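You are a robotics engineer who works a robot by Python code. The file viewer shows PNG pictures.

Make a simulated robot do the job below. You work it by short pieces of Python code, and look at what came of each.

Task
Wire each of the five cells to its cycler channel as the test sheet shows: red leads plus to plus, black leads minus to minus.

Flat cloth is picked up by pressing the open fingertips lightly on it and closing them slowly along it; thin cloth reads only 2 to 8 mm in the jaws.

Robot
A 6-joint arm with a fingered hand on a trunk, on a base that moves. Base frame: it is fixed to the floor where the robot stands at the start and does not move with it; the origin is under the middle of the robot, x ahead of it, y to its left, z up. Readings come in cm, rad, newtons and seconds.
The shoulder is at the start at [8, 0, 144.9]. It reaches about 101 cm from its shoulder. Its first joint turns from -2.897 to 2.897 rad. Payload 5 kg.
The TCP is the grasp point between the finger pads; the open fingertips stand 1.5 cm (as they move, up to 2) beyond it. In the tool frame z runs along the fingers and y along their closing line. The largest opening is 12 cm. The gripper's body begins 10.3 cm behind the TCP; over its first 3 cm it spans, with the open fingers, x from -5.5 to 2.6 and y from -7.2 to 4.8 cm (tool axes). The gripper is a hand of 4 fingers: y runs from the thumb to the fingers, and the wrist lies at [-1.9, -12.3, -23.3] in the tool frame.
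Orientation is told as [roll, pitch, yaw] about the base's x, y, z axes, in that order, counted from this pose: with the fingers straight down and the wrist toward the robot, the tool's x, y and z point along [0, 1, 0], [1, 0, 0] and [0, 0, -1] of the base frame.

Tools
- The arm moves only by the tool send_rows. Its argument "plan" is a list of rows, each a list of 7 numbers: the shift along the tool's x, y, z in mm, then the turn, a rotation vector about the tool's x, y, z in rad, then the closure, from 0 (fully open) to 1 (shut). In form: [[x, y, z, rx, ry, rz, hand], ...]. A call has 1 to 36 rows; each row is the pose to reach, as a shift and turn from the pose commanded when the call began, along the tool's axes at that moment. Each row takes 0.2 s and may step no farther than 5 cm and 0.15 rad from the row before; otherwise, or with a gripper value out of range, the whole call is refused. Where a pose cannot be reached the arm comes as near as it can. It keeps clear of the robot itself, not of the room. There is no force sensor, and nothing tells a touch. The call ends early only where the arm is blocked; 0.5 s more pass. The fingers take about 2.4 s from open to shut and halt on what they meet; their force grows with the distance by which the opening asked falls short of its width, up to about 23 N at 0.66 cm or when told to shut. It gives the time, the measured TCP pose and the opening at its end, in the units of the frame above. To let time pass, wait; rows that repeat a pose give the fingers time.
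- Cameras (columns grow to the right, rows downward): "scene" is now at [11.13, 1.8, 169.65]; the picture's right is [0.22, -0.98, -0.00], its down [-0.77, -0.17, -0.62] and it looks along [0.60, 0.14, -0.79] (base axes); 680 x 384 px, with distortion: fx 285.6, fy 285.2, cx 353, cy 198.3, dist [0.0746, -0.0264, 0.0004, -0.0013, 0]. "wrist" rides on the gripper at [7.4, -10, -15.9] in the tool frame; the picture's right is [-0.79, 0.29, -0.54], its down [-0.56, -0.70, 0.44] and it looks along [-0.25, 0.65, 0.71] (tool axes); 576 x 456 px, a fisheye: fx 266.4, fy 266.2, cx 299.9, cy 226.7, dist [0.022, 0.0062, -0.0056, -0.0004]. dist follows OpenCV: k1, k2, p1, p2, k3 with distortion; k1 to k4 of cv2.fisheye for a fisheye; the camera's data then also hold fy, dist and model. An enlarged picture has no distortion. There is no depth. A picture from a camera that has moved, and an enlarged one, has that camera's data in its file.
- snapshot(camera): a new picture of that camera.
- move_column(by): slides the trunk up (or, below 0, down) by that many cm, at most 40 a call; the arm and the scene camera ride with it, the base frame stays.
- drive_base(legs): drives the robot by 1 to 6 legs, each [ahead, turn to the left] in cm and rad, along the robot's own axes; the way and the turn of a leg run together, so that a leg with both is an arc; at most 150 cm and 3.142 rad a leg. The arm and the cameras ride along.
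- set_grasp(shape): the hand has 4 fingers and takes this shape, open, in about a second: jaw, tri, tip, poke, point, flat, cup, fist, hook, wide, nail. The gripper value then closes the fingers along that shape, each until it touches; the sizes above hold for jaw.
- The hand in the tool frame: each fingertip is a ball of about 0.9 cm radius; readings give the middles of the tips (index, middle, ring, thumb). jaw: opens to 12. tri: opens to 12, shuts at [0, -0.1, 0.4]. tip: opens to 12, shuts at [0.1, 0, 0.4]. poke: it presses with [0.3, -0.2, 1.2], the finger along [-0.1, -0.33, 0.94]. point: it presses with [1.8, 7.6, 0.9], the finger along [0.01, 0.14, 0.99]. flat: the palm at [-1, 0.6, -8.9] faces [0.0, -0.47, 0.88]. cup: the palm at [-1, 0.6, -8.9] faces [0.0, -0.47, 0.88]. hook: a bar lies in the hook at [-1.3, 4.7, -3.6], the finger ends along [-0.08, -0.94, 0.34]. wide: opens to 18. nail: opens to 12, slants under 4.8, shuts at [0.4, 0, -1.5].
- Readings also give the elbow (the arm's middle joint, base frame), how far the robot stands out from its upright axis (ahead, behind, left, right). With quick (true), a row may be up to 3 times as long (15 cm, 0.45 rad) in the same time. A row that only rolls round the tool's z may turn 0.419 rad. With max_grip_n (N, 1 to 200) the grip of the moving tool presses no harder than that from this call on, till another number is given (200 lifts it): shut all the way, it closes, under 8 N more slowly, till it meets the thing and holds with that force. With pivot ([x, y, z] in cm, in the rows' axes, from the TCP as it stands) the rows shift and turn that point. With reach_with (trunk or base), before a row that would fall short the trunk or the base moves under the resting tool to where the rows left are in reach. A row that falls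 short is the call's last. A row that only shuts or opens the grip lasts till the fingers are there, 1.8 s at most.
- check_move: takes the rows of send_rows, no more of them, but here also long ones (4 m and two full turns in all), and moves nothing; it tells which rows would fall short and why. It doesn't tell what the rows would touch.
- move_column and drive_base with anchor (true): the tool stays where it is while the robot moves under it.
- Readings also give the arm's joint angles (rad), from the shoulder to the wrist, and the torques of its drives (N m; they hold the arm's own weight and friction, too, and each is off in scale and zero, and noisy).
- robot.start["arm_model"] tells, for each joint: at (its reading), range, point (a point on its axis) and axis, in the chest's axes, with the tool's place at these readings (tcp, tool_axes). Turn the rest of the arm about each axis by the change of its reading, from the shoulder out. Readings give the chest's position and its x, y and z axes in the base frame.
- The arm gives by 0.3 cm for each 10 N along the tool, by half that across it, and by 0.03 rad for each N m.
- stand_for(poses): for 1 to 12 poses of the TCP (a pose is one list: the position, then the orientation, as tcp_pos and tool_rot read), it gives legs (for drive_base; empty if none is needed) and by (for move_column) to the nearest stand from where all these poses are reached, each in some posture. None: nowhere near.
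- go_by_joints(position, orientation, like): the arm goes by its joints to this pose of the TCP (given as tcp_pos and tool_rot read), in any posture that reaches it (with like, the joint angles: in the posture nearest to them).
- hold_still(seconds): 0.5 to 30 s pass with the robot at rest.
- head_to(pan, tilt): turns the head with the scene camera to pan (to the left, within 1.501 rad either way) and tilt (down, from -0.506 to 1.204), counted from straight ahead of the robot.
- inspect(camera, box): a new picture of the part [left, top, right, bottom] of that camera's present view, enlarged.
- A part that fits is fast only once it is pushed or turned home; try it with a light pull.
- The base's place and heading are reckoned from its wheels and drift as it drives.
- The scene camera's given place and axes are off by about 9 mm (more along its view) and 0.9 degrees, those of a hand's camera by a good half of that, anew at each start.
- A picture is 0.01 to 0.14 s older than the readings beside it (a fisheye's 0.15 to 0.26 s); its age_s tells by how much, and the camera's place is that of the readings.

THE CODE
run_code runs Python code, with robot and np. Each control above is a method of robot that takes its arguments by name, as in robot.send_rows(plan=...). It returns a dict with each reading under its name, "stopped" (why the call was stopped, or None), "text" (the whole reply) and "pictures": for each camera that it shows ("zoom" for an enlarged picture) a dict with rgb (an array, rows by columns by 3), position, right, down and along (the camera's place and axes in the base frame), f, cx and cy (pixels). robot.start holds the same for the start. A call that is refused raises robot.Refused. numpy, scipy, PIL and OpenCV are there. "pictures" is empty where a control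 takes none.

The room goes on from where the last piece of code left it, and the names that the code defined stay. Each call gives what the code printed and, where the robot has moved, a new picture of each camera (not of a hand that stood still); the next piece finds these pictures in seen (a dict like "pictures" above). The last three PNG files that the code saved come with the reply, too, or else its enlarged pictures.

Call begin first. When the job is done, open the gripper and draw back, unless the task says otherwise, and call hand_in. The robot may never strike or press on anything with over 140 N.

Request:
begin()

```text
The code runs in /workdir/runs/start0.
time_s: 0.0
tcp_pos: [65.61, -39.02, 125.33]
tool_rot: [0.0, -0.001, 0.0]
finger_gap: 11.97
shape: jaw
fingertips: [[0.78, 6.84, 0.44], [-1.37, 6.89, 0.54], [-3.55, 6.83, -0.06], [0.0, -6.86, 0.2]]
joint angles: [0.735, 0.979, 0.0, 1.454, 0.44, -1.892, -0.478]
joint torques: [0.97, 25.89, -4.58, 7.25, 0.66, 0.88, 0.25]
elbow: [34.7, -24.17, 125.41]
trunk travel left (down, up): [-72.8, 11.2]
robot x, y, heading: [-0.05, 0.0, -0.0]
stands out: [74.7, 29.6, 33.8, 46.2]
chest position: [-0.08, -0.05, 144.89]
chest axes: [[1.0, 0.0, -0.0001], [0.0, 1.0, 0.0002], [0.0001, -0.0002, 1.0]]
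head pan, tilt: [0.222, 0.904]
at 0 s; pictures: scene, wrist
```

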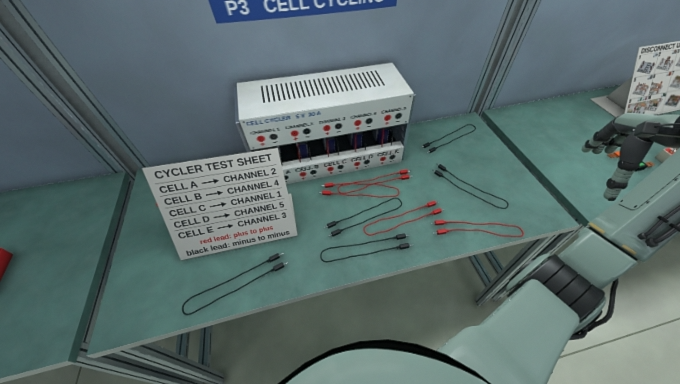

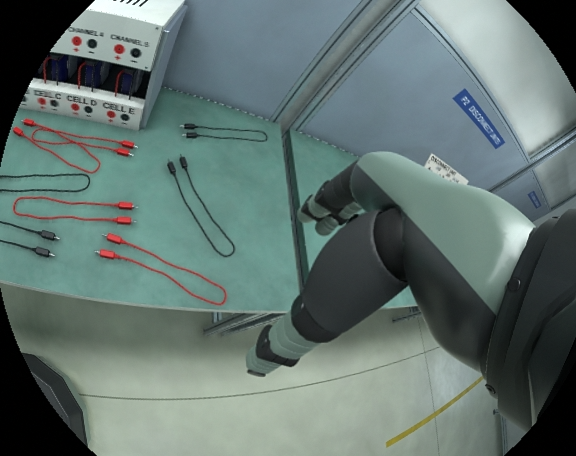

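```python
import json
print({k:(v if k!='pictures' else None) for k,v in robot.start.items()})
from PIL import Image
def sv(p,name,s=1):
    im=Image.fromarray(np.asarray(p['rgb'] if isinstance(p,dict) else p).astype(np.uint8))
    if s!=1: im=im.resize((int(im.width*s),int(im.height*s)),Image.LANCZOS)
    im.save(name)
r=robot.inspect(camera='scene',box=[130,135,310,270]); sv(r['pictures']['zoom'],'a.png')
print({k:v for k,v in r['pictures']['zoom'].items() if k!='rgb'}, r['pictures']['zoom']['rgb'].shape)
r=robot.inspect(camera='scene',box=[230,85,425,195]); sv(r['pictures']['zoom'],'b.png')
r=robot.inspect(camera='scene',box=[300,110,540,280]); sv(r['pictures']['zoom'],'c.png')
print({k:v for k,v in robot.start['pictures']['scene'].items() if k!='rgb'})
print({k:v for k,v in robot.start['pictures']['wrist'].items() if k!='rgb'})
```

```text
{'stopped': None, 'text': 'time_s: 0.0\ntcp_pos: [65.61, -39.02, 125.33]\ntool_rot: [0.0, -0.001, 0.0]\nfinger_gap: 11.97\nshape: jaw\nfingertips: [[0.78, 6.84, 0.44], [-1.37, 6.89, 0.54], [-3.55, 6.83, -0.06], [0.0, -6.86, 0.2]]\njoint angles: [0.735, 0.979, 0.0, 1.454, 0.44, -1.892, -0.478]\njoint torques: [0.97, 25.89, -4.58, 7.25, 0.66, 0.88, 0.25]\nelbow: [34.7, -24.17, 125.41]\ntrunk travel left (down, up): [-72.8, 11.2]\nrobot x, y, heading: [-0.05, 0.0, -0.0]\nstands out: [74.7, 29.6, 33.8, 46.2]\nchest position: [-0.08, -0.05, 144.89]\nchest axes: [[1.0, 0.0, -0.0001], [0.0, 1.0, 0.0002], [0.0001, -0.0002, 1.0]]\nhead pan, tilt: [0.222, 0.904]', 'time_s': 0.0, 'tcp_pos': [65.61, -39.02, 125.33], 'tool_rot': [0.0, -0.001, 0.0], 'finger_gap': 11.97, 'shape': 'jaw', 'fingertips': [[0.78, 6.84, 0.44], [-1.37, 6.89, 0.54], [-3.55, 6.83, -0.06], [0.0, -6.86, 0.2]], 'joint angles': [0.735, 0.979, 0.0, 1.454, 0.44, -1.892, -0.478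], 'joint torques': [0.97, 25.89, -4.58, 7.25, 0.66, 0.88, 0.25], 'elbow': [34.7, -24.17, 125.41], 'trunk travel left (down, up)': [-72.8, 11.2], 'robot x, y, heading': [-0.05, 0.0, -0.0], 'stands out': [74.7, 29.6, 33.8, 46.2], 'chest position': [-0.08, -0.05, 144.89], 'chest axes': [[1.0, 0.0, -0.0001], [0.0, 1.0, 0.0002], [0.0001, -0.0002, 1.0]], 'head pan, tilt': [0.222, 0.904], 'pictures': None, 'arm_model': {'at': [0.73496, 0.97861, 0.0, 1.45438, 0.43912, -1.89211, -0.47805], 'range': [[-2.86234, 2.86234], [-1.15192, 2.16421], [0.0, 0.0], [0.03491, 2.56563], [-2.86234, 2.86234], [-2.00713, 2.00713], [-3.00197, 3.00197]], 'point': [[7.98, 0.02, 10.51], [7.98, 0.02, 0.01], [15.5, -6.77, -6.81], [34.65, -24.08, -19.5], [42.08, -30.8, -13.76], [53.24, -40.88, 3.79], [57.45, -40.88, -1.8]], 'axis': [[0.0001, -0.0002, -1.0], [-0.6705, -0.7419, 0.0], [0.0, 0.0, 0.0], [-0.6705, -0.7419, 0.0], [0.4827, -0.4363, 0.7594], [-0.3674, -0.888, -0.2766], [0.6018, -0.0002, -0.7986]], 'slides': [False, False, False, False, False, False, False], 'tcp': [65.53, -38.94, -19.51], 'tool_axes': [[0.0, 1.0, -0.0003], [1.0, 0.0, 0.0], [0.0, -0.0003, -1.0]]}}
{'position': array([ 11.13,   1.8 , 169.65]), 'right': array([ 2.193e-01, -9.757e-01, -2.000e-04]), 'down': array([-0.767 , -0.1722, -0.6181]), 'along': array([ 0.603 ,  0.1357, -0.7861]), 'f': 818.5, 'cx': 709.3, 'cy': 180.5, 'age_s': 0.036} (385, 680, 3)
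{'position': array([ 11.13,   1.8 , 169.65]), 'right': array([ 2.193e-01, -9.757e-01, -2.000e-04]), 'down': array([-0.767 , -0.1722, -0.6181]), 'along': array([ 0.603 ,  0.1357, -0.7861]), 'f': 285.6, 'cx': 353.0, 'cy': 198.3, 'fy': 285.2, 'dist': array([ 0.0746, -0.0264,  0.0004, -0.0013,  0.    ]), 'model': 'radial', 'age_s': 0.036}
{'position': array([ 55.33, -31.53, 141.23]), 'right': array([ 0.2874, -0.7893,  0.5425]), 'down': array([-0.7013, -0.5592, -0.4421]), 'along': array([ 0.6523, -0.2534, -0.7143]), 'f': 266.4, 'cx': 299.9, 'cy': 226.7, 'fy': 266.2, 'dist': array([ 0.022 ,  0.0062, -0.0056, -0.0004]), 'model': 'fisheye', 'age_s': 0.177}
at 0 s; pictures: a.png, b.png, c.png
```

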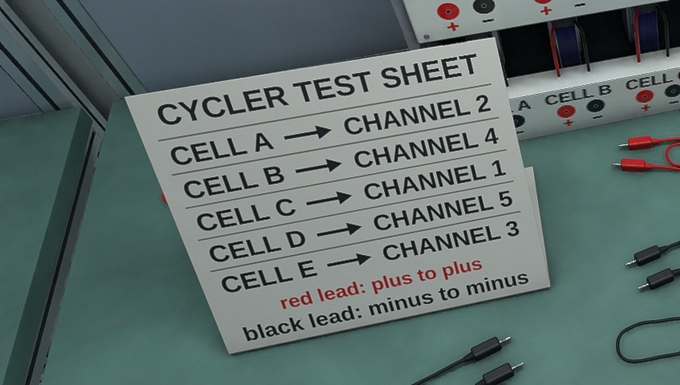

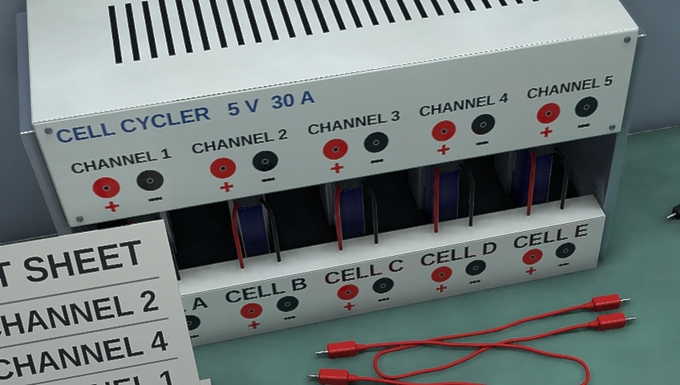

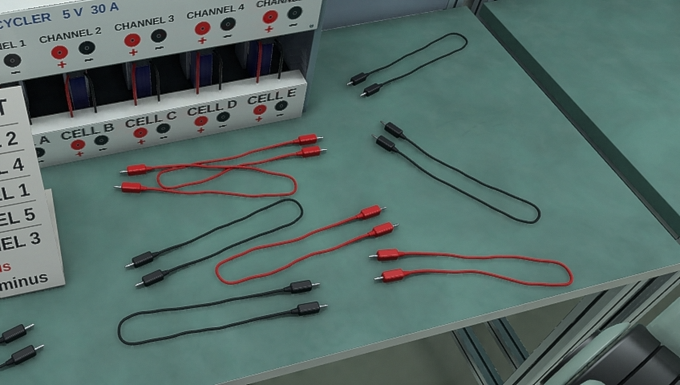

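```python
import time
src='''
import numpy as np, cv2, time
from PIL import Image, ImageDraw
from scipy.spatial.transform import Rotation as Rot
def sv(p,name,s=1):
    im=Image.fromarray(np.asarray(p['rgb'] if isinstance(p,dict) else p).astype(np.uint8))
    if s!=1: im=im.resize((int(im.width*s),int(im.height*s)),Image.LANCZOS)
    im.save(name)
def camR(p):
    M=np.array([p['right'],p['down'],p['along']],float).T
    u,s,vt=np.linalg.svd(M); return u@vt
def Kof(p): return np.array([[p['f'],0,p['cx']],[0,p.get('fy',p['f']),p['cy']],[0,0,1.]])
def rayc(p,uv):
    uv=np.array(uv,float).reshape(-1,1,2); K=Kof(p); m=p.get('model')
    if m=='fisheye':
        xy=(uv.reshape(-1,2)-K[:2,2])/np.array([K[0,0],K[1,1]]); rd=np.linalg.norm(xy,axis=1); k=p['dist']; th=rd.copy()
        for i in range(20):
            th=rd/(1+k[0]*th**2+k[1]*th**4+k[2]*th**6+k[3]*th**8)
        d=np.c_[xy/np.maximum(rd,1e-9)[:,None]*np.sin(th)[:,None],np.cos(th)]
    else:
        D=np.array(p['dist']) if m=='radial' else np.zeros(5)
        xy=cv2.undistortPointsIter(uv,K,D,None,None,(3,50,1e-9)).reshape(-1,2)
        d=np.c_[xy,np.ones(len(xy))]
    return d/np.linalg.norm(d,axis=1)[:,None]
def ray(p,uv):
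    d=rayc(p,uv)@camR(p).T
    return d[0] if np.ndim(uv)==1 else d
def projc(p,X):
    X=np.array(X,float).reshape(-1,3); K=Kof(p); m=p.get('model')
    if m=='fisheye':
        r=np.linalg.norm(X[:,:2],axis=1); th=np.arctan2(r,X[:,2]); k=p['dist']
        rd=th*(1+k[0]*th**2+k[1]*th**4+k[2]*th**6+k[3]*th**8)
        xy=X[:,:2]/np.maximum(r,1e-9)[:,None]*rd[:,None]
    else:
        xy=X[:,:2]/X[:,2:3]
        if m=='radial':
            k1,k2,p1,p2,k3=p['dist']; x,y=xy.T; r2=x*x+y*y; g=1+k1*r2+k2*r2**2+k3*r2**3
            xy=np.c_[x*g+2*p1*x*y+p2*(r2+2*x*x), y*g+p1*(r2+2*y*y)+2*p2*x*y]
    return xy*np.array([K[0,0],K[1,1]])+K[:2,2]
def proj(p,X):
    uv=projc(p,(np.array(X,float).reshape(-1,3)-np.array(p['position']))@camR(p))
    return uv[0] if np.ndim(X)==1 else uv
def onplane(p,uv,n,d):
    r=ray(p,uv); o=np.array(p['position']); n=np.array(n,float)
    t=(d-o@n)/(r@n)
    return o+r*(t if np.ndim(t)==0 else t[:,None])
def onz(p,uv,z): return onplane(p,uv,[0,0,1],z)
def tri(obs):
    A=np.zeros((3,3));b=np.zeros(3)
    for p,uv in obs:
        d=ray(p,uv);M=np.eye(3)-np.outer(d,d);A+=M;b+=M@np.array(p['position'])
    X=np.linalg.solve(A,b)
    return X,[float(np.linalg.norm(np.cross(ray(p,uv),X-np.array(p['position'])))) for p,uv in obs]
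R0=np.array([[0,1,0],[1,0,0],[0,0,-1.]]).T
def rpy2R(r): return Rot.from_euler('xyz',r).as_matrix()@R0
def R2rpy(R): return Rot.from_matrix(R@R0.T).as_euler('xyz')
'''
open('lib1.py','w').write(src); exec(src)
np.set_printoptions(precision=2,suppress=True,linewidth=160)
S0=robot.start['pictures']['scene'];W0=robot.start['pictures']['wrist']
# a few triangulations
for n,a,b in [('ch5+',(386,117),(119,48)),('ch4+',(356,122),(76,41)),('E+',(382,158),(108,111)),('red plug',(440,222),(113,239)),('blk',(441,168),(184,163))]:
    print(n,tri([(S0,a),(W0,b)]))
r=robot.inspect(camera='scene',box=[310,135,420,200]); sv(r['pictures']['zoom'],'a.png')
r=robot.inspect(camera='wrist',box=[30,10,170,130]); sv(r['pictures']['zoom'],'b.png')
r=robot.inspect(camera='wrist',box=[60,190,160,270]); sv(r['pictures']['zoom'],'c.png')
```

```text
ch5+ (array([ 95.71,   9.04, 109.09]), [0.45656257867260225, 0.45656257867257877])
ch4+ (array([ 90.89,  18.66, 108.77]), [0.285015045762781, 0.2850150457628061])
E+ (array([94.46,  8.87, 91.26]), [0.7574368710461048, 0.7574368710461067])
red plug (array([ 71.8 , -15.03,  86.91]), [0.7534090798062392, 0.7534090798062337])
blk (array([ 99.5 , -14.89,  85.92]), [0.8204032185815677, 0.8204032185815874])
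at 0 s; pictures: a.png, b.png, c.png
```

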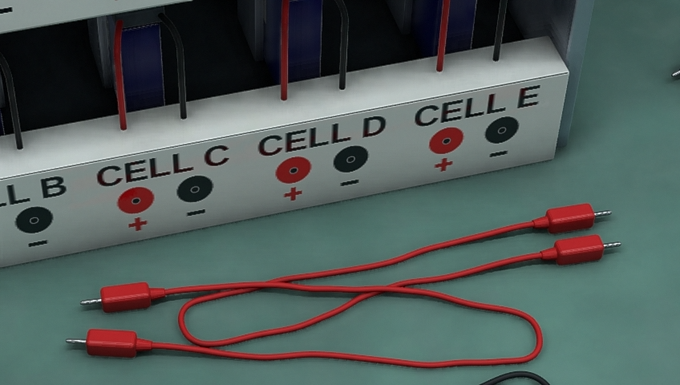

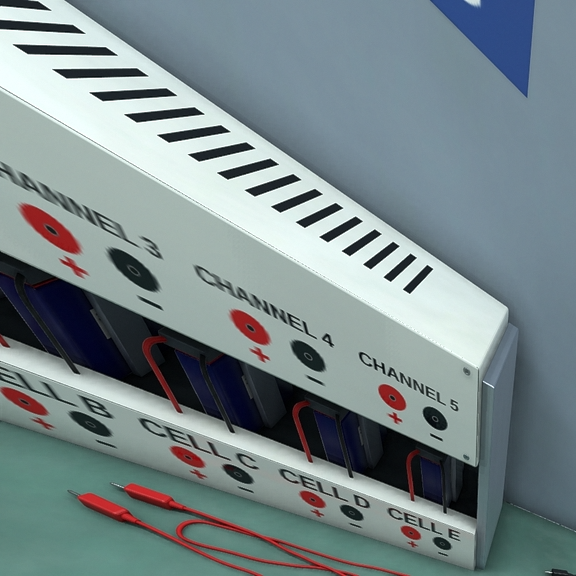

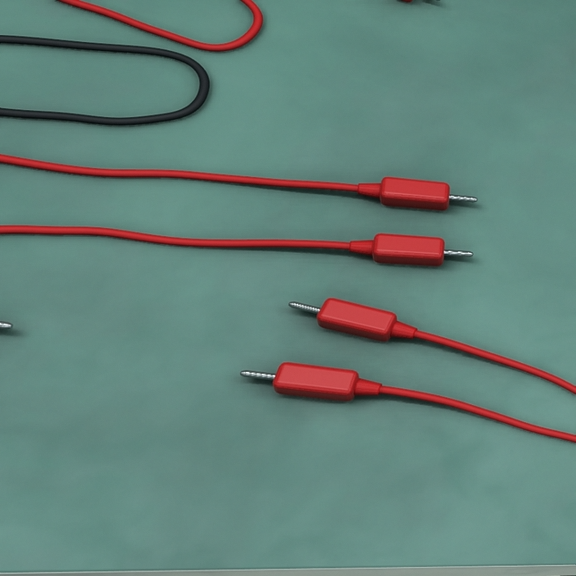

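```python
def ortho(p,z,x0,x1,y0,y1,s=6,grid=10):
    xs=np.arange(x1,x0,-1/s); ys=np.arange(y1,y0,-1/s)
    X,Y=np.meshgrid(xs,ys,indexing='ij')
    uv=proj(p,np.c_[X.ravel(),Y.ravel(),np.full(X.size,z)]).reshape(X.shape+(2,)).astype(np.float32)
    im=cv2.remap(np.asarray(p['rgb']).astype(np.uint8),uv[...,0],uv[...,1],cv2.INTER_CUBIC)
    im=np.ascontiguousarray(im)
    if grid:
        for x in np.arange(np.ceil(x0/grid)*grid,x1,grid):
            r=int((x1-x)*s); cv2.line(im,(0,r),(8,r),(255,255,0),1); cv2.putText(im,'%d'%x,(10,r+4),0,0.4,(255,255,0),1)
            for y in np.arange(np.ceil(y0/grid)*grid,y1,grid):
                c=int((y1-y)*s); cv2.drawMarker(im,(c,r),(255,255,0),0,5,1)
        for y in np.arange(np.ceil(y0/grid)*grid,y1,grid):
            c=int((y1-y)*s); cv2.putText(im,'%d'%y,(c-8,12),0,0.4,(255,255,0),1)
    return im
sv(ortho(S0,85.5,10,140,-70,110,6),'a.png')
r=robot.head_to(pan=0.6,tilt=0.7); print(r['text'])
S1=robot.snapshot(camera='scene')['pictures']['scene']
r=robot.head_to(pan=-0.5,tilt=0.7)
S2=robot.snapshot(camera='scene')['pictures']['scene']
sv(S1,'b.png',1.5);sv(S2,'c.png',1.5)
r=robot.head_to(pan=0.3,tilt=0.8)
```

```text
time_s: 1.2
tcp_pos: [65.6, -39.02, 125.33]
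tool_rot: [0.0, -0.001, 0.0]
finger_gap: 11.97
shape: jaw
fingertips: [[0.78, 6.84, 0.44], [-1.37, 6.89, 0.54], [-3.55, 6.83, -0.06], [0.0, -6.86, 0.2]]
joint angles: [0.735, 0.979, 0.0, 1.454, 0.44, -1.892, -0.478]
joint torques: [1.29, 25.49, -4.2, 7.7, 0.72, 0.87, 0.08]
elbow: [34.7, -24.17, 125.41]
trunk travel left (down, up): [-72.8, 11.2]
robot x, y, heading: [-0.05, 0.0, -0.0]
stands out: [74.7, 29.6, 33.8, 46.2]
chest position: [-0.09, -0.05, 144.89]
chest axes: [[1.0, 0.0, -0.0001], [0.0, 1.0, 0.0002], [0.0001, -0.0002, 1.0]]
head pan, tilt: [0.6, 0.7]
at 5 s; pictures: scene, wrist, a.png, b.png, c.png
```

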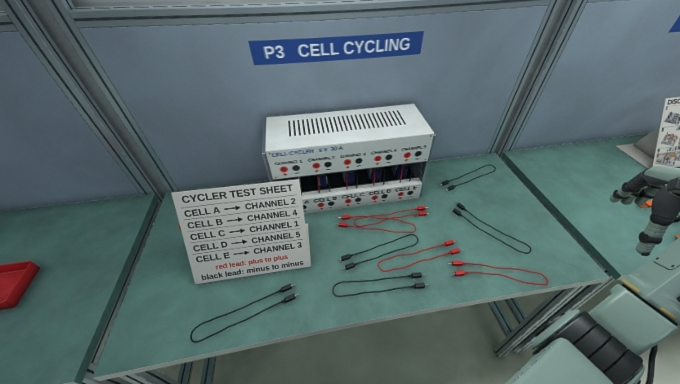

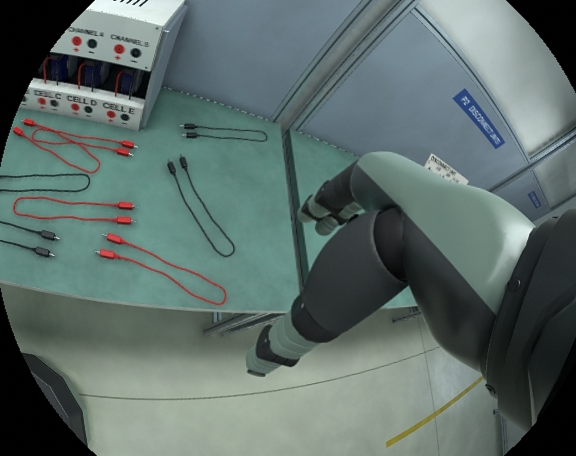

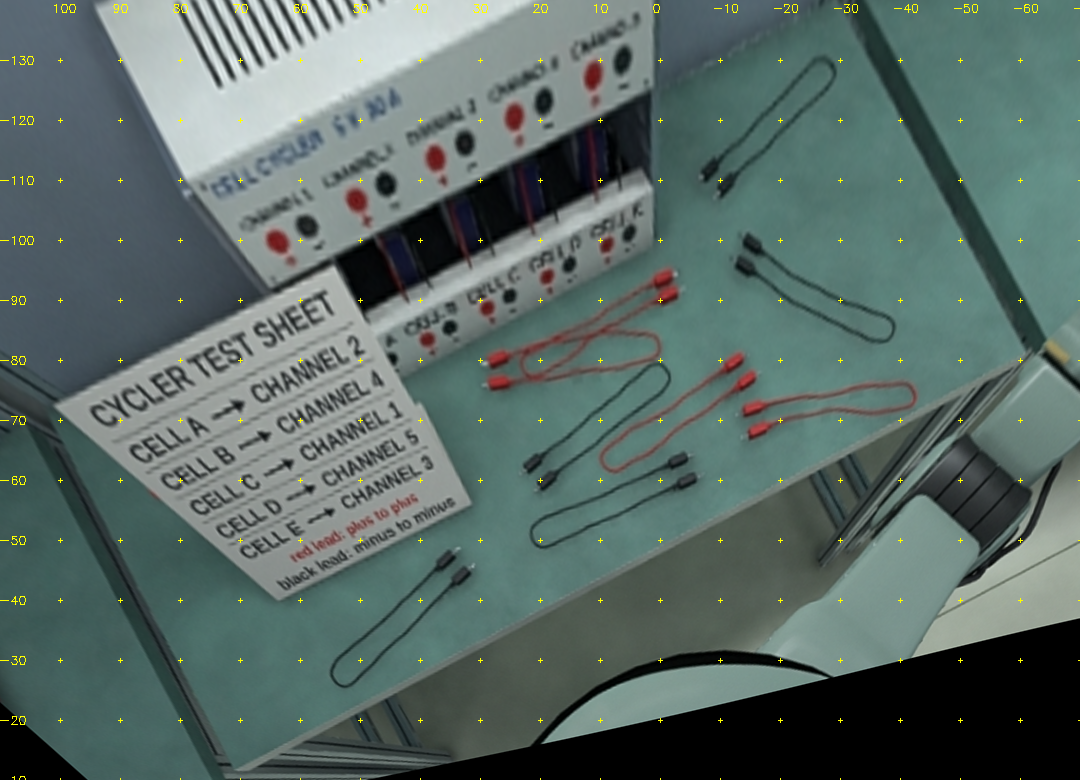

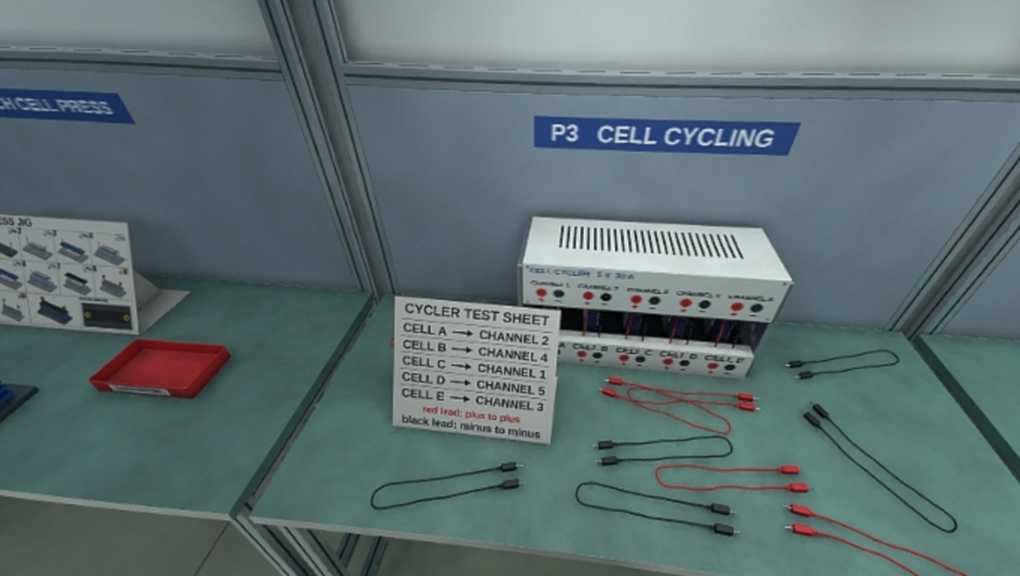

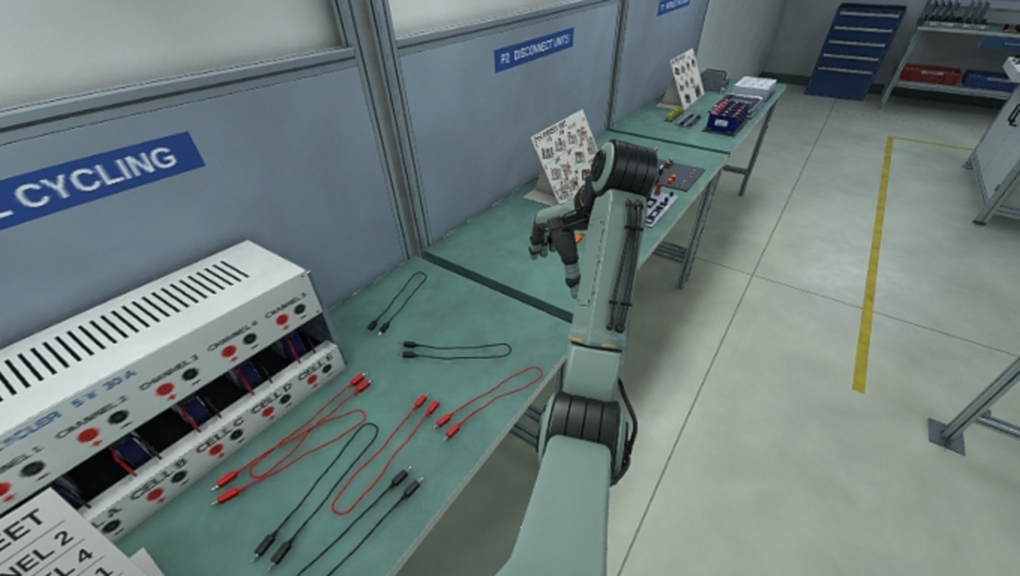

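```python
r=robot.head_to(pan=-0.5,tilt=0.6)
ims=[]
for sh in ['tip','nail','tri']:
    r=robot.set_grasp(shape=sh); print(sh,r['finger_gap'],r['fingertips'])
    for c in [0.5,0.7,0.85,1.0]:
        r=robot.send_rows(plan=[[0,0,0,0,0,0,c]]*2); print('  ',c,r['finger_gap'],r['fingertips'],r['time_s'])
        if c==0.85:
            w=robot.snapshot(camera='wrist')['pictures']['wrist']
            s=robot.inspect(camera='scene',box=[310,80,470,220])['pictures']['zoom']
            ims.append(np.vstack([w['rgb'],cv2.resize(s['rgb'],(576,int(576*s['rgb'].shape[0]/s['rgb'].shape[1])))]))
    r=robot.send_rows(plan=[[0,0,0,0,0,0,0]]*2)
sv(np.hstack(ims),'a.png')
print(r.keys())
```

```text
tip 11.28 [[-0.01, 6.78, 0.3], [-1.22, -0.38, -4.98], [-3.25, -0.76, -6.22], [0.03, -7.02, 0.22]]
   0.5 6.01 [[0.02, 3.86, 0.52], [-1.19, -0.44, -5.51], [-3.26, -0.85, -6.54], [0.01, -4.11, 0.29]] 9.0
   0.7 3.63 [[0.15, 2.67, 0.52], [-1.08, -0.43, -5.47], [-3.29, -0.78, -6.58], [-0.01, -2.74, 0.36]] 10.7
   0.85 1.53 [[0.11, 1.71, 0.48], [-1.11, -0.41, -5.6], [-3.26, -0.82, -6.49], [0.06, -1.74, 0.39]] 12.3
   1.0 0.01 [[0.38, 0.48, 0.52], [-1.14, -0.52, -6.02], [-3.22, -0.84, -6.98], [-0.1, -0.63, 0.32]] 13.6
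nail 10.81 [[0.09, 6.79, 0.28], [-1.06, -0.45, -5.48], [-3.26, -0.86, -6.47], [-0.04, -6.98, 0.14]]
   0.5 6.04 [[-0.04, 3.83, -0.47], [-1.06, -0.45, -5.48], [-3.26, -0.86, -6.47], [-0.08, -4.01, -0.57]] 21.6
   0.7 3.62 [[0.29, 2.71, -1.52], [-1.24, -0.4, -5.6], [-3.26, -0.86, -6.47], [0.3, -2.75, -1.69]] 23.1
   0.85 1.86 [[0.42, 1.78, -1.53], [-1.1, -0.46, -5.64], [-3.3, -0.88, -6.59], [0.3, -1.96, -1.67]] 24.8
   1.0 0.0 [[0.59, 0.42, -1.55], [-1.09, -0.41, -6.04], [-3.29, -0.8, -7.05], [0.41, -0.86, -1.76]] 26.5
tri 11.02 [[1.07, 6.81, 0.42], [-1.18, 6.33, 0.39], [-3.35, -0.8, -6.6], [-0.07, -6.96, 0.2]]
   0.5 5.88 [[1.1, 3.93, 0.46], [-1.1, 3.86, 0.49], [-3.35, -0.8, -6.6], [0.09, -3.92, 0.29]] 34.8
   0.7 3.48 [[1.12, 2.76, 0.47], [-1.09, 2.69, 0.32], [-3.3, -0.82, -6.5], [-0.04, -2.79, 0.44]] 36.2
   0.85 1.58 [[0.98, 1.0, 0.26], [-1.07, 1.14, 0.18], [-3.24, -0.81, -7.0], [0.11, -0.4, -0.08]] 37.8
   1.0 0.0 [[1.01, 0.38, 0.54], [-0.97, 0.4, 0.3], [-3.24, -0.81, -7.0], [0.02, -0.4, 0.19]] 39.0
dict_keys(['stopped', 'text', 'time_s', 'tcp_pos', 'tool_rot', 'finger_gap', 'shape', 'fingertips', 'joint angles', 'joint torques', 'elbow', "joints allow a turn about the tool's z of", 'trunk travel left (down, up)', 'robot x, y, heading', 'stands out', 'chest position', 'chest axes', 'head pan, tilt', 'pictures'])
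at 40 s; pictures: scene, wrist, a.png
```

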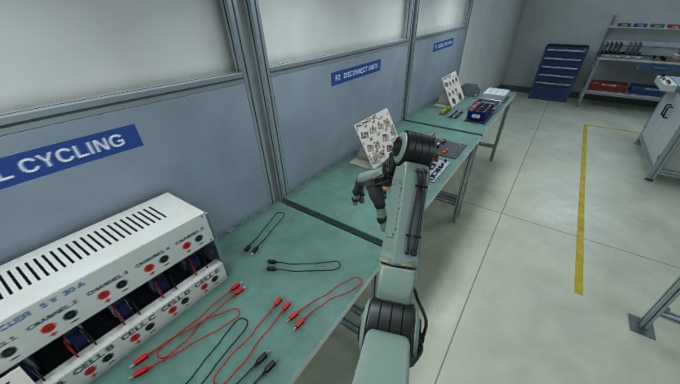

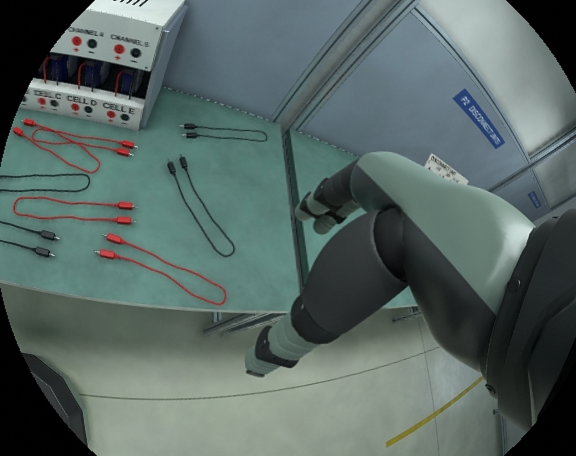

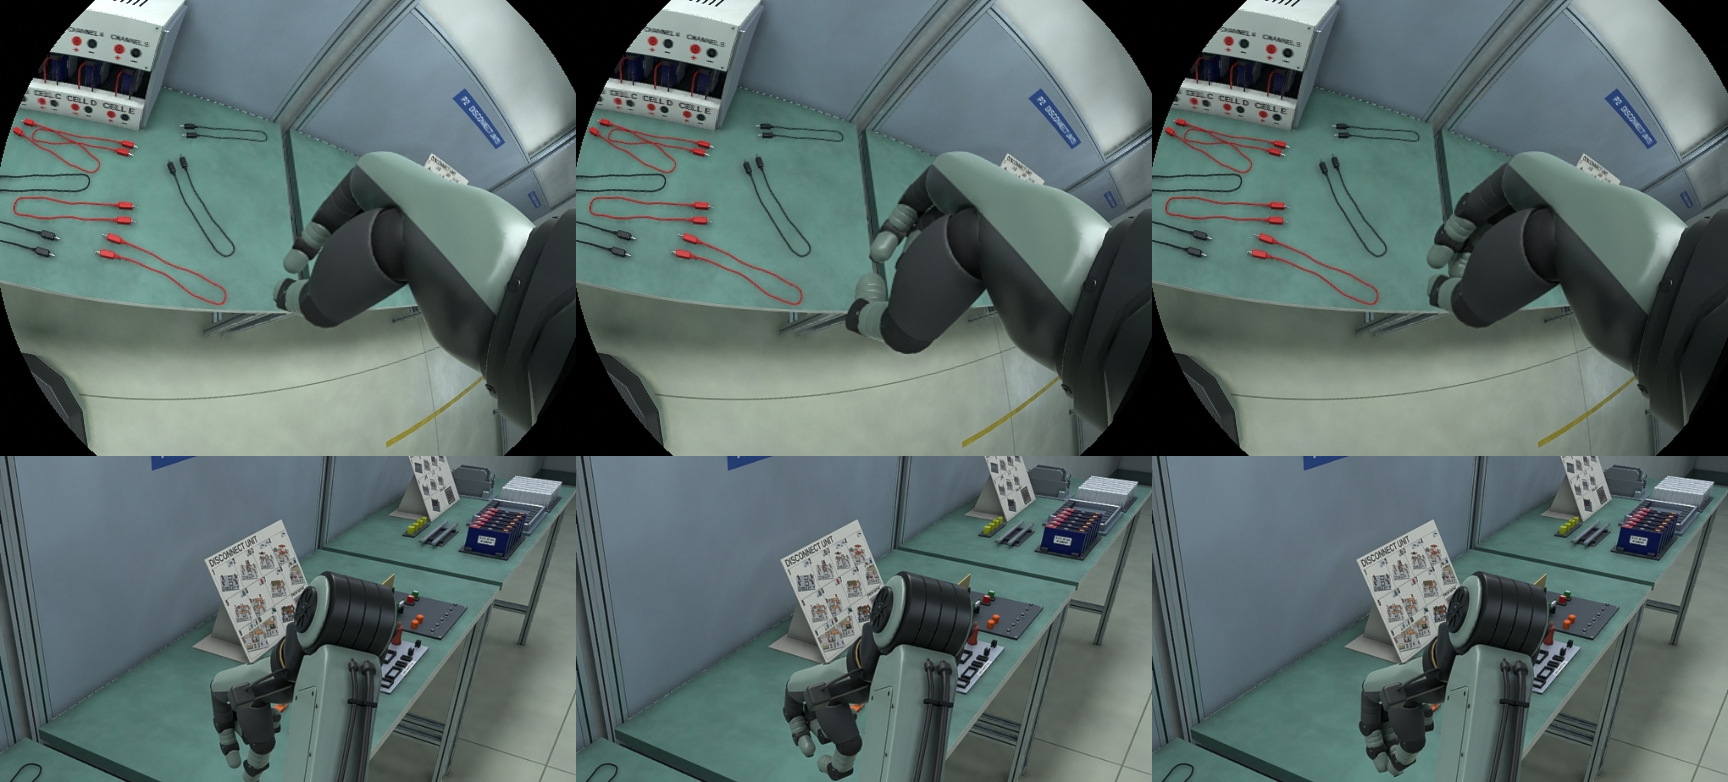

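```python
src='''
AM=robot.start['arm_model']
JI=[0,1,3,4,5,6]
Q0=np.array(AM['at']); PT=np.array(AM['point'],float); AX=np.array(AM['axis'],float)
RNG=np.array(AM['range']); TCP0=np.array(AM['tcp'],float); TR0=np.array(AM['tool_axes'],float).T
for i in JI: AX[i]/=np.linalg.norm(AX[i])
def rv(v): return cv2.Rodrigues(np.array(v,float))[0]
def fk(q,full=False):
    R=np.eye(3);t=np.zeros(3);pts=[];axs=[]
    for i in JI:
        pts.append(R@PT[i]+t);axs.append(R@AX[i])
        Ri=rv(AX[i]*(q[i]-Q0[i])); t=R@(PT[i]-Ri@PT[i])+t; R=R@Ri
    if full: return R@TCP0+t,R@TR0,pts,axs
    return R@TCP0+t,R@TR0
WR=TR0.T@(PT[5]-TCP0)
def wrap(a): return (a+np.pi)%(2*np.pi)-np.pi
def ang(a,b,n):
    a=a-n*(a@n);b=b-n*(b@n);return np.arctan2(np.cross(a,b)@n,a@b)
def ikall(p,R):
    # p,R in chest axes; returns list of (q,margin)
    w=p+R@WR; s=PT[1]; d=w-s; w0=PT[5]-s; e0=PT[3]-s; f0=PT[5]-PT[3]
    q1=wrap(Q0[0]+ang(w0,d,AX[0])); L1=np.linalg.norm(e0);L2=np.linalg.norm(f0);D=np.linalg.norm(d)
    c=(D*D-L1*L1-L2*L2)/(2*L1*L2)
    if abs(c)>1: return []
    q4=Q0[3]+np.arccos(c)-ang(e0,f0,AX[3])
    R4=rv(AX[3]*(q4-Q0[3])); w1=e0+R4@f0; R1=rv(AX[0]*(q1-Q0[0]))
    q2=Q0[1]+ang(w1,R1.T@d,AX[1]); Ra=R1@rv(AX[1]*(q2-Q0[1]))@R4
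    M=Ra.T@R@TR0.T; t=M@AX[6]; out=[]
    a60=ang(AX[4],AX[6],AX[5])
    for sg in(1,-1):
        d6=sg*np.arccos(np.clip(t@AX[4],-1,1))-a60; R6=rv(AX[5]*d6)
        d5=ang(R6@AX[6],t,AX[4]); R7=(rv(AX[4]*d5)@R6).T@M; d7=ang(AX[5],R7@AX[5],AX[6])
        q=np.array([q1,q2,0,q4,wrap(Q0[4]+d5),wrap(Q0[5]+d6),wrap(Q0[6]+d7)])
        m=min(min(q[i]-RNG[i,0],RNG[i,1]-q[i]) for i in JI); out.append((q,m))
    return out
class ST: pass
if 'st' not in globals():
    st=ST(); st.r=None; st.c=0.0
def upd(r):
    st.r=r
    if r.get('stopped'): print('STOPPED:',r['stopped'])
    return r
def cur(): return np.array(st.r['tcp_pos'],float),rpy2R(st.r['tool_rot'])
def chest(r=None):
    r=r or st.r
    return np.array(r['chest position'],float),np.array(r['chest axes'],float).T
def ikw(p,R,ch=None):
    c,C=ch or chest(); return ikall(C.T@(np.array(p)-c),C.T@R)
def rows_for(wps,c=None,step=4.0,rstep=0.12,start=None):
    p0,R0_=start or cur(); c=st.c if c is None else c; rows=[]; pa,Ra=p0,R0_
    for pb,Rb in wps:
        pb=np.array(pb,float); Rb=Ra if Rb is None else Rb
        w=Rot.from_matrix(Ra.T@Rb).as_rotvec()
        n=int(max(1,np.ceil(np.linalg.norm(pb-pa)/step-1e-6),np.ceil(np.linalg.norm(w)/rstep-1e-6)))
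        for k in range(1,n+1):
            rows.append((pa+(pb-pa)*k/n,Ra@rv(w*k/n)))
        pa,Ra=pb,Rb
    return rows
def sendabs(poses,c=None,**kw):
    c=st.c if c is None else c; pa,Ra=cur()
    for i in range(0,len(poses),34):
        ch=poses[i:i+34]
        plan=[[float(x) for x in list(Ra.T@(p-pa)*10)+list(Rot.from_matrix(Ra.T@R).as_rotvec())+[c]] for p,R in ch]
        r=upd(robot.send_rows(plan=plan,**kw)); st.c=c
        if r.get('stopped'): return r
        pa,Ra=ch[-1]
    return r
def path(wps,c=None,step=4.0,rstep=0.12,**kw): return sendabs(rows_for(wps,c,step,rstep),c,**kw)
def move(p,R=None,c=None,step=4.0,rstep=0.12,**kw): return path([(p,R)],c,step,rstep,**kw)
def grip(c,n=2,**kw):
    r=upd(robot.send_rows(plan=[[0,0,0,0,0,0,float(c)]]*n,**kw)); st.c=c; return r
def snap(cam):
    r=robot.snapshot(camera=cam); p=r['pictures'][cam]; p['r']=st.r; return p
def zoom(cam,box):
    r=robot.inspect(camera=cam,box=[int(round(b)) for b in box]); p=r['pictures']['zoom']; p['r']=st.r; return p
'''
open('lib2.py','w').write(src); exec(src)
upd(robot.set_grasp(shape='tip')); st.c=0
p,R=cur(); print(ikw(p,R), st.r['joint angles'],WR)
print(st.r['text'])
r=upd(robot.head_to(pan=0.0,tilt=1.2)); sv(snap('scene'),'a.png',1.5)
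r=upd(robot.head_to(pan=1.4,tilt=1.1)); sv(snap('scene'),'b.png',1.5)
r=upd(robot.head_to(pan=-1.4,tilt=1.1)); sv(snap('scene'),'c.png',1.5)
r=upd(robot.head_to(pan=0.2,tilt=0.85))
```

```text
[(array([ 0.73,  0.98,  0.  ,  1.45, -2.7 ,  1.89,  2.66]), np.float64(0.11969812842288174)), (array([ 0.73,  0.98,  0.  ,  1.45,  0.44, -1.89, -0.48]), np.float64(0.11985009243794642))] [0.735, 0.979, 0.0, 1.454, 0.44, -1.892, -0.478] [ -1.95 -12.29 -23.3 ]
time_s: 41.4
tcp_pos: [65.6, -39.02, 125.34]
tool_rot: [0.0, -0.001, 0.0]
finger_gap: 12.01
shape: tip
fingertips: [[0.21, 6.76, 0.32], [-1.25, -0.39, -5.21], [-3.32, -0.77, -6.68], [-0.01, -7.02, 0.12]]
joint angles: [0.735, 0.979, 0.0, 1.454, 0.44, -1.892, -0.478]
joint torques: [1.11, 25.54, -4.28, 7.88, 0.68, 0.92, 0.26]
elbow: [34.7, -24.17, 125.41]
trunk travel left (down, up): [-72.8, 11.2]
robot x, y, heading: [-0.05, 0.0, -0.0]
stands out: [73.5, 29.6, 33.8, 46.2]
chest position: [-0.09, -0.05, 144.89]
chest axes: [[1.0, 0.0, 0.0], [0.0, 1.0, 0.0002], [0.0, -0.0002, 1.0]]
head pan, tilt: [-0.497, 0.6]
at 50 s; pictures: scene, wrist, a.png, b.png, c.png
```

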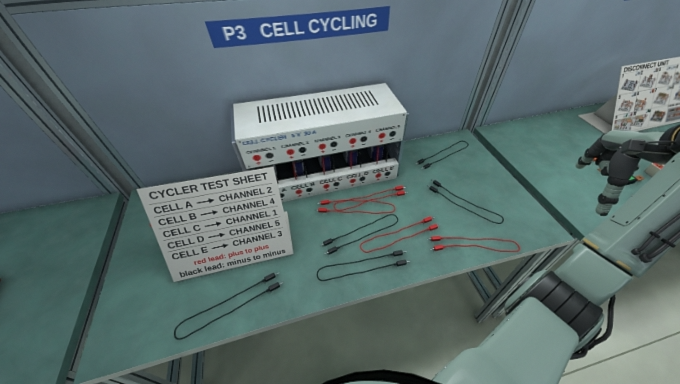

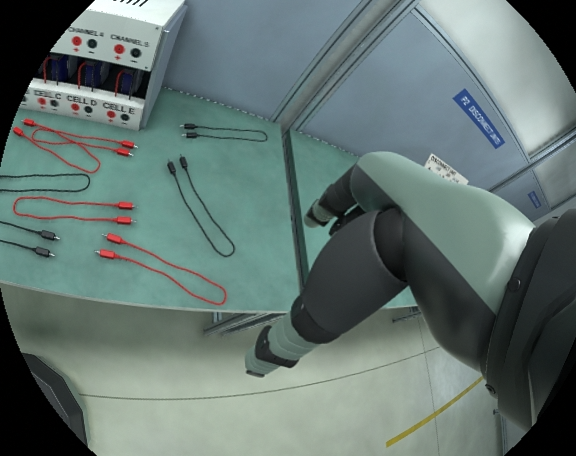

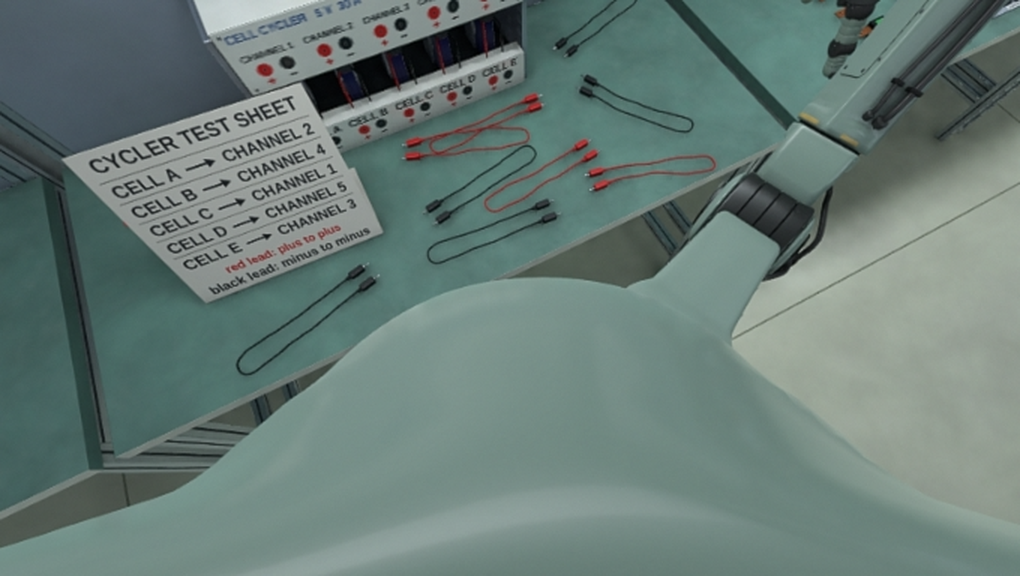

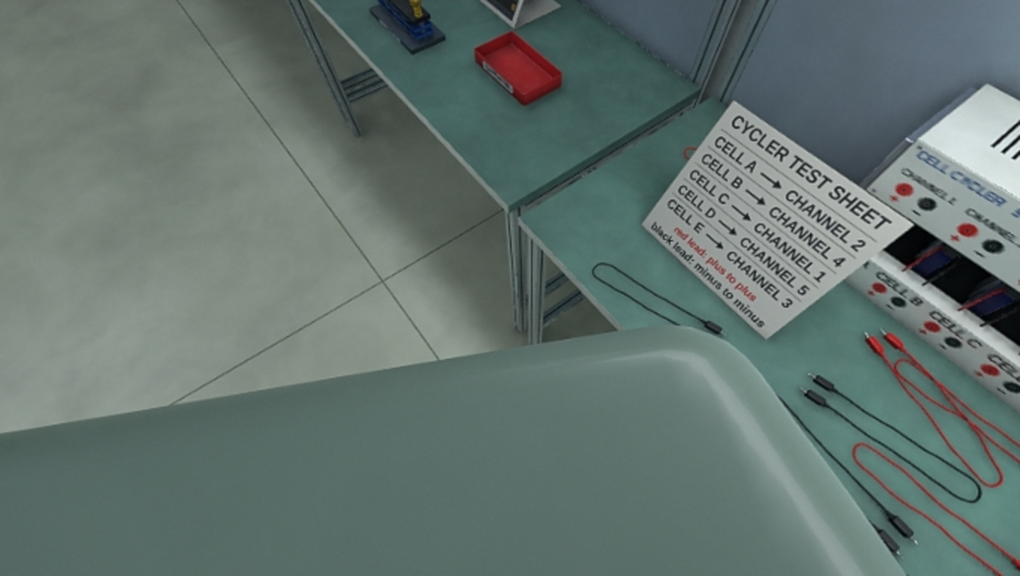

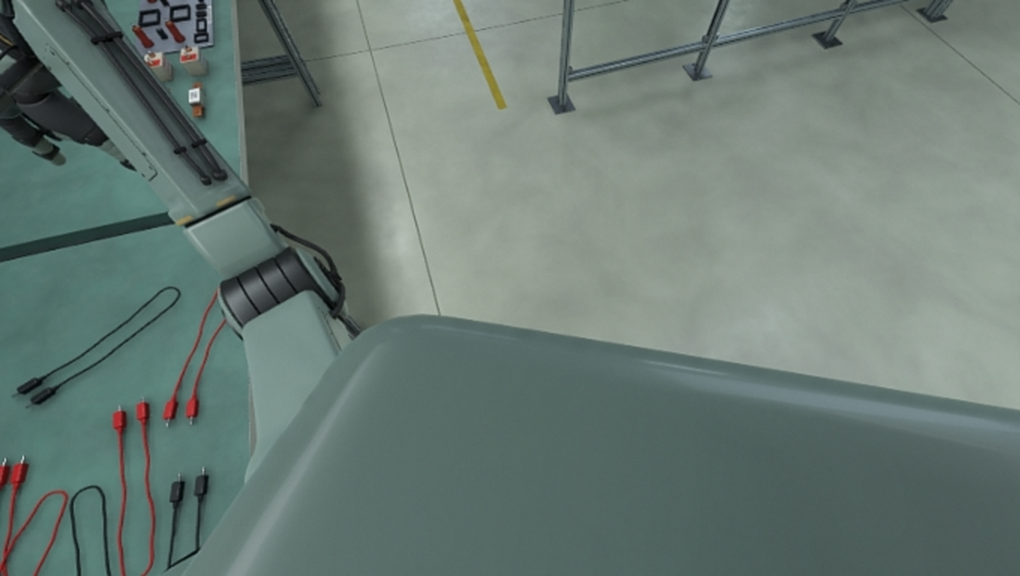

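```python
def chk(poses,ch=None,q=None,verbose=True):
    q=np.array(st.r['joint angles']) if q is None else q; mm=9; mj=0; qs=[]
    for k,(p,R) in enumerate(poses):
        s=ikw(p,R,ch)
        if not s:
            if verbose: print('unreachable at row',k,p)
            return None
        qn,m=min(s,key=lambda a:np.abs(a[0]-q).sum())
        mj=max(mj,np.abs(qn-q).max()); mm=min(mm,m); q=qn; qs.append(q)
    if verbose: print('margin %.2f maxjump %.2f'%(mm,mj),'q',q)
    return mm,mj,qs
for yaw in [1.0,1.5,2.0]:
    chk(rows_for([([55,-35,118],rpy2R([0,0,yaw]))]))
```

```text
margin -0.25 maxjump 0.09 q [ 0.83  0.89  0.    1.38  0.85 -2.26 -1.27]
margin -0.42 maxjump 0.11 q [ 0.78  1.02  0.    1.11  0.77 -2.42 -1.76]
margin -0.55 maxjump 0.14 q [ 0.7   1.11  0.    0.91  0.49 -2.56 -2.36]
at 50 s; pictures: none, as the robot has not moved
```

```python
for z in [10,25,35]:
    print(z,onz(W0,[(22,353),(50,360),(82,400),(88,440)],z)[:,:2].tolist())
H=np.radians(27); U=np.array([np.cos(H),np.sin(H),0]); V=np.array([-np.sin(H),np.cos(H),0]); Z=np.array([0,0,1.])
def b2w(u,v,z): return U*u+V*v+Z*z
def w2b(p): p=np.array(p); return np.stack([p@U,p@V,p@Z],-1)
def Rgr(psi,th,phi=0,side=1):
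    # pin along heading psi (bench frame, deg, 0=+u, +90=+v); th lean; phi roll to the right about pin axis
    psi,th,phi=np.radians([psi,th,phi]); a=U*np.cos(psi)+V*np.sin(psi)
    z=a*np.sin(th)-Z*np.cos(th); x=side*(a*np.cos(th)+Z*np.sin(th)); y=np.cross(z,x)
    return rv(a*phi)@np.c_[x,y,z]
def CH(u,v,z,h=0): return b2w(u,v,z),rv(Z*(H+np.radians(h)))
def mg(p,R,ch):
    s=ikw(p,R,ch); return max([m for q,m in s]) if s else -9
for (ub,vb,zb) in [(10,-17,145),(15,-17,145),(15,-17,155),(20,-17,150),(10,-17,135)]:
    ch=CH(ub,vb,zb); print('stand',ub,vb,zb)
    for z in (91,109):
        for phi in (0,45,70):
            print('  z',z,'phi',phi,np.array([mg(b2w(86,v,z),Rgr(0,30,phi),ch) for v in (5,-5,-15,-25,-39)]))
    for (u,v) in [(65,-10),(60,-40),(82,-10),(82,-40),(95,-60)]:
        print('  pick',u,v,np.array([mg(b2w(u,v,86.5),Rgr(psi,25),ch) for psi in range(-180,180,30)]))
```

```text
10 [[25.306522346674196, 15.044615582845829], [31.612544501407868, 2.129198672068938], [24.991032195555363, -18.319062733857947], [9.507611823420199, -27.715864485712057]]
25 [[28.738299873153558, 9.720991154417213], [34.323523945733726, -1.7181531535885632], [28.45887123439305, -19.829114238789217], [14.74525430340723, -28.151832120508363]]
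35 [[31.026151557473135, 6.171908202131469], [36.13084357528429, -4.283054370693563], [30.770763926951506, -20.835815242076734], [18.23701595673191, -28.442477210372566]]
stand 10 -17 145
  z 91 phi 0 [0.55 0.54 0.6  0.7  0.86]
  z 91 phi 45 [0.68 0.64 0.63 0.63 0.69]
  z 91 phi 70 [0.83 0.74 0.67 0.63 0.41]
  z 109 phi 0 [0.19 0.21 0.26 0.34 0.47]
  z 109 phi 45 [0.23 0.19 0.18 0.18 0.25]
  z 109 phi 70 [0.4  0.32 0.27 0.24 0.26]
  pick 65 -10 [ 0.08  0.03  0.02 -0.13 -0.15  0.01  0.32  0.68  0.63  0.73  0.53  0.26]
  pick 60 -40 [ 0.07  0.04 -0.14 -0.12  0.07  0.41  0.66  0.65  0.78  0.47  0.22  0.07]
  pick 82 -10 [-9.   -9.   -9.   -9.   -9.    0.29  0.54  0.86  1.07  0.98  0.76 -9.  ]
  pick 82 -40 [-9.   -9.   -9.   -9.   -9.    0.58  0.86  1.1   1.06  0.64 -9.   -9.  ]
  pick 95 -60 [-9 -9 -9 -9 -9 -9 -9 -9 -9 -9 -9 -9]
stand 15 -17 145
  z 91 phi 0 [0.42 0.45 0.53 0.64 0.81]
  z 91 phi 45 [0.6  0.57 0.56 0.55 0.58]
  z 91 phi 70 [0.77 0.68 0.6  0.54 0.54]
  z 109 phi 0 [0.09 0.13 0.19 0.27 0.41]
  z 109 phi 45 [0.14 0.1  0.09 0.1  0.15]
  z 109 phi 70 [0.33 0.25 0.19 0.15 0.15]
  pick 65 -10 [-0.   -0.14 -0.23 -0.28 -0.24 -0.06  0.26  0.58  0.53  0.62  0.5   0.21]
  pick 60 -40 [-0.15 -0.23 -0.26 -0.18  0.06  0.42  0.56  0.56  0.7   0.39  0.13 -0.04]
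  pick 82 -10 [-9.   -9.   -9.   -9.   -9.    0.22  0.46  0.81  0.94  0.92  0.67  0.48]
  pick 82 -40 [-9.   -9.   -9.   -9.    0.37  0.5   0.82  1.05  0.98  0.76 -9.   -9.  ]
  pick 95 -60 [-9 -9 -9 -9 -9 -9 -9 -9 -9 -9 -9 -9]
stand 15 -17 155
  z 91 phi 0 [-9.    0.6   0.75  0.87  1.06]
  z 91 phi 45 [0.73 0.86 0.85 0.84 0.88]
  z 91 phi 70 [ 1.01  0.95  0.86  0.81 -9.  ]
  z 109 phi 0 [0.26 0.29 0.37 0.47 0.63]
  z 109 phi 45 [0.38 0.36 0.34 0.34 0.38]
  z 109 phi 70 [0.57 0.48 0.41 0.35 0.35]
  pick 65 -10 [ 0.29 -9.   -9.    0.2   0.06  0.18  0.48  0.89  0.84  0.93  0.72  0.44]
  pick 60 -40 [-9.   -9.    0.16  0.1   0.28  0.64  0.87  0.87  0.96  0.61  0.38  0.33]
  pick 82 -10 [-9.   -9.   -9.   -9.   -9.   -9.    0.69  1.06  1.26  1.1   0.64 -9.  ]
  pick 82 -40 [-9.   -9.   -9.   -9.   -9.    0.58  1.02  1.12  0.94 -9.   -9.   -9.  ]
  pick 95 -60 [-9 -9 -9 -9 -9 -9 -9 -9 -9 -9 -9 -9]
stand 20 -17 150
  z 91 phi 0 [0.42 0.47 0.57 0.71 0.9 ]
  z 91 phi 45 [0.68 0.66 0.65 0.64 0.64]
  z 91 phi 70 [0.87 0.76 0.66 0.58 0.56]
  z 109 phi 0 [0.08 0.13 0.22 0.32 0.47]
  z 109 phi 45 [0.19 0.16 0.15 0.15 0.18]
  z 109 phi 70 [0.4  0.31 0.23 0.17 0.15]
  pick 65 -10 [ 0.06 -0.09 -0.17 -0.22 -0.18 -0.01  0.31  0.64  0.59  0.66  0.58  0.27]
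  pick 60 -40 [-0.1  -0.17 -0.18 -0.08  0.16  0.56  0.63  0.65  0.76  0.42  0.16 -0.  ]
  pick 82 -10 [-9.   -9.   -9.   -9.   -9.    0.25  0.5   0.89  0.95  1.01  0.72  0.52]
  pick 82 -40 [-9.   -9.   -9.   -9.    0.36  0.56  0.92  1.07  1.05  0.78 -9.   -9.  ]
  pick 95 -60 [-9 -9 -9 -9 -9 -9 -9 -9 -9 -9 -9 -9]
stand 10 -17 135
  z 91 phi 0 [0.33 0.34 0.4  0.49 0.64]
  z 91 phi 45 [0.42 0.38 0.37 0.37 0.42]
  z 91 phi 70 [0.58 0.5  0.44 0.4  0.42]
  z 109 phi 0 [0.06 0.07 0.11 0.17 0.28]
  z 109 phi 45 [ 0.02 -0.02 -0.04 -0.02  0.05]
  z 109 phi 70 [0.19 0.12 0.08 0.06 0.09]
  pick 65 -10 [-0.15 -0.3  -0.4  -0.46 -0.4  -0.19  0.11  0.44  0.38  0.49  0.32  0.07]
  pick 60 -40 [-0.32 -0.41 -0.45 -0.35 -0.12  0.2   0.42  0.4   0.53  0.26  0.02 -0.18]
  pick 82 -10 [-9.   -9.   -9.   -9.   -9.    0.11  0.33  0.62  0.79  0.72  0.53  0.42]
  pick 82 -40 [-9.   -9.   -9.   -9.    0.27  0.36  0.63  0.82  0.8   0.63 -9.   -9.  ]
  pick 95 -60 [-9 -9 -9 -9 -9 -9 -9 -9 -9 -9 -9 -9]
at 50 s; pictures: none, as the robot has not moved
```

```python
upd(robot.move_column(by=5))
t=b2w(14,-17,0); a=np.arctan2(t[1],t[0]); d=np.hypot(t[0],t[1])
r=upd(robot.drive_base(legs=[[0,float(a)],[float(d),0],[0,float(H-a)]])); print(r['text'])
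upd(robot.head_to(pan=0,tilt=0.85))
S3=snap('scene'); sv(S3,'a.png',2)
```

```text
time_s: 56.8
tcp_pos: [95.7, -13.45, 130.44]
tool_rot: [0.001, 0.0, 0.47]
finger_gap: 11.87
shape: tip
fingertips: [[-0.04, 6.67, 0.36], [-1.2, -0.4, -5.63], [-3.32, -0.77, -6.68], [-0.01, -7.02, 0.12]]
joint angles: [0.735, 0.977, 0.0, 1.454, 0.438, -1.89, -0.48]
joint torques: [1.2, 25.64, -4.8, 7.22, 0.82, 1.0, 0.17]
elbow: [61.34, -13.99, 130.37]
trunk travel left (down, up): [-77.9, 6.1]
robot x, y, heading: [19.63, -8.26, 0.467]
stands out: [73.5, 29.6, 33.8, 46.2]
chest position: [19.69, -8.45, 149.92]
chest axes: [[0.8916, 0.4529, 0.0], [-0.4529, 0.8916, 0.0004], [0.0002, -0.0004, 1.0]]
head pan, tilt: [0.202, 0.85]
at 58 s; pictures: scene, wrist, a.png
```

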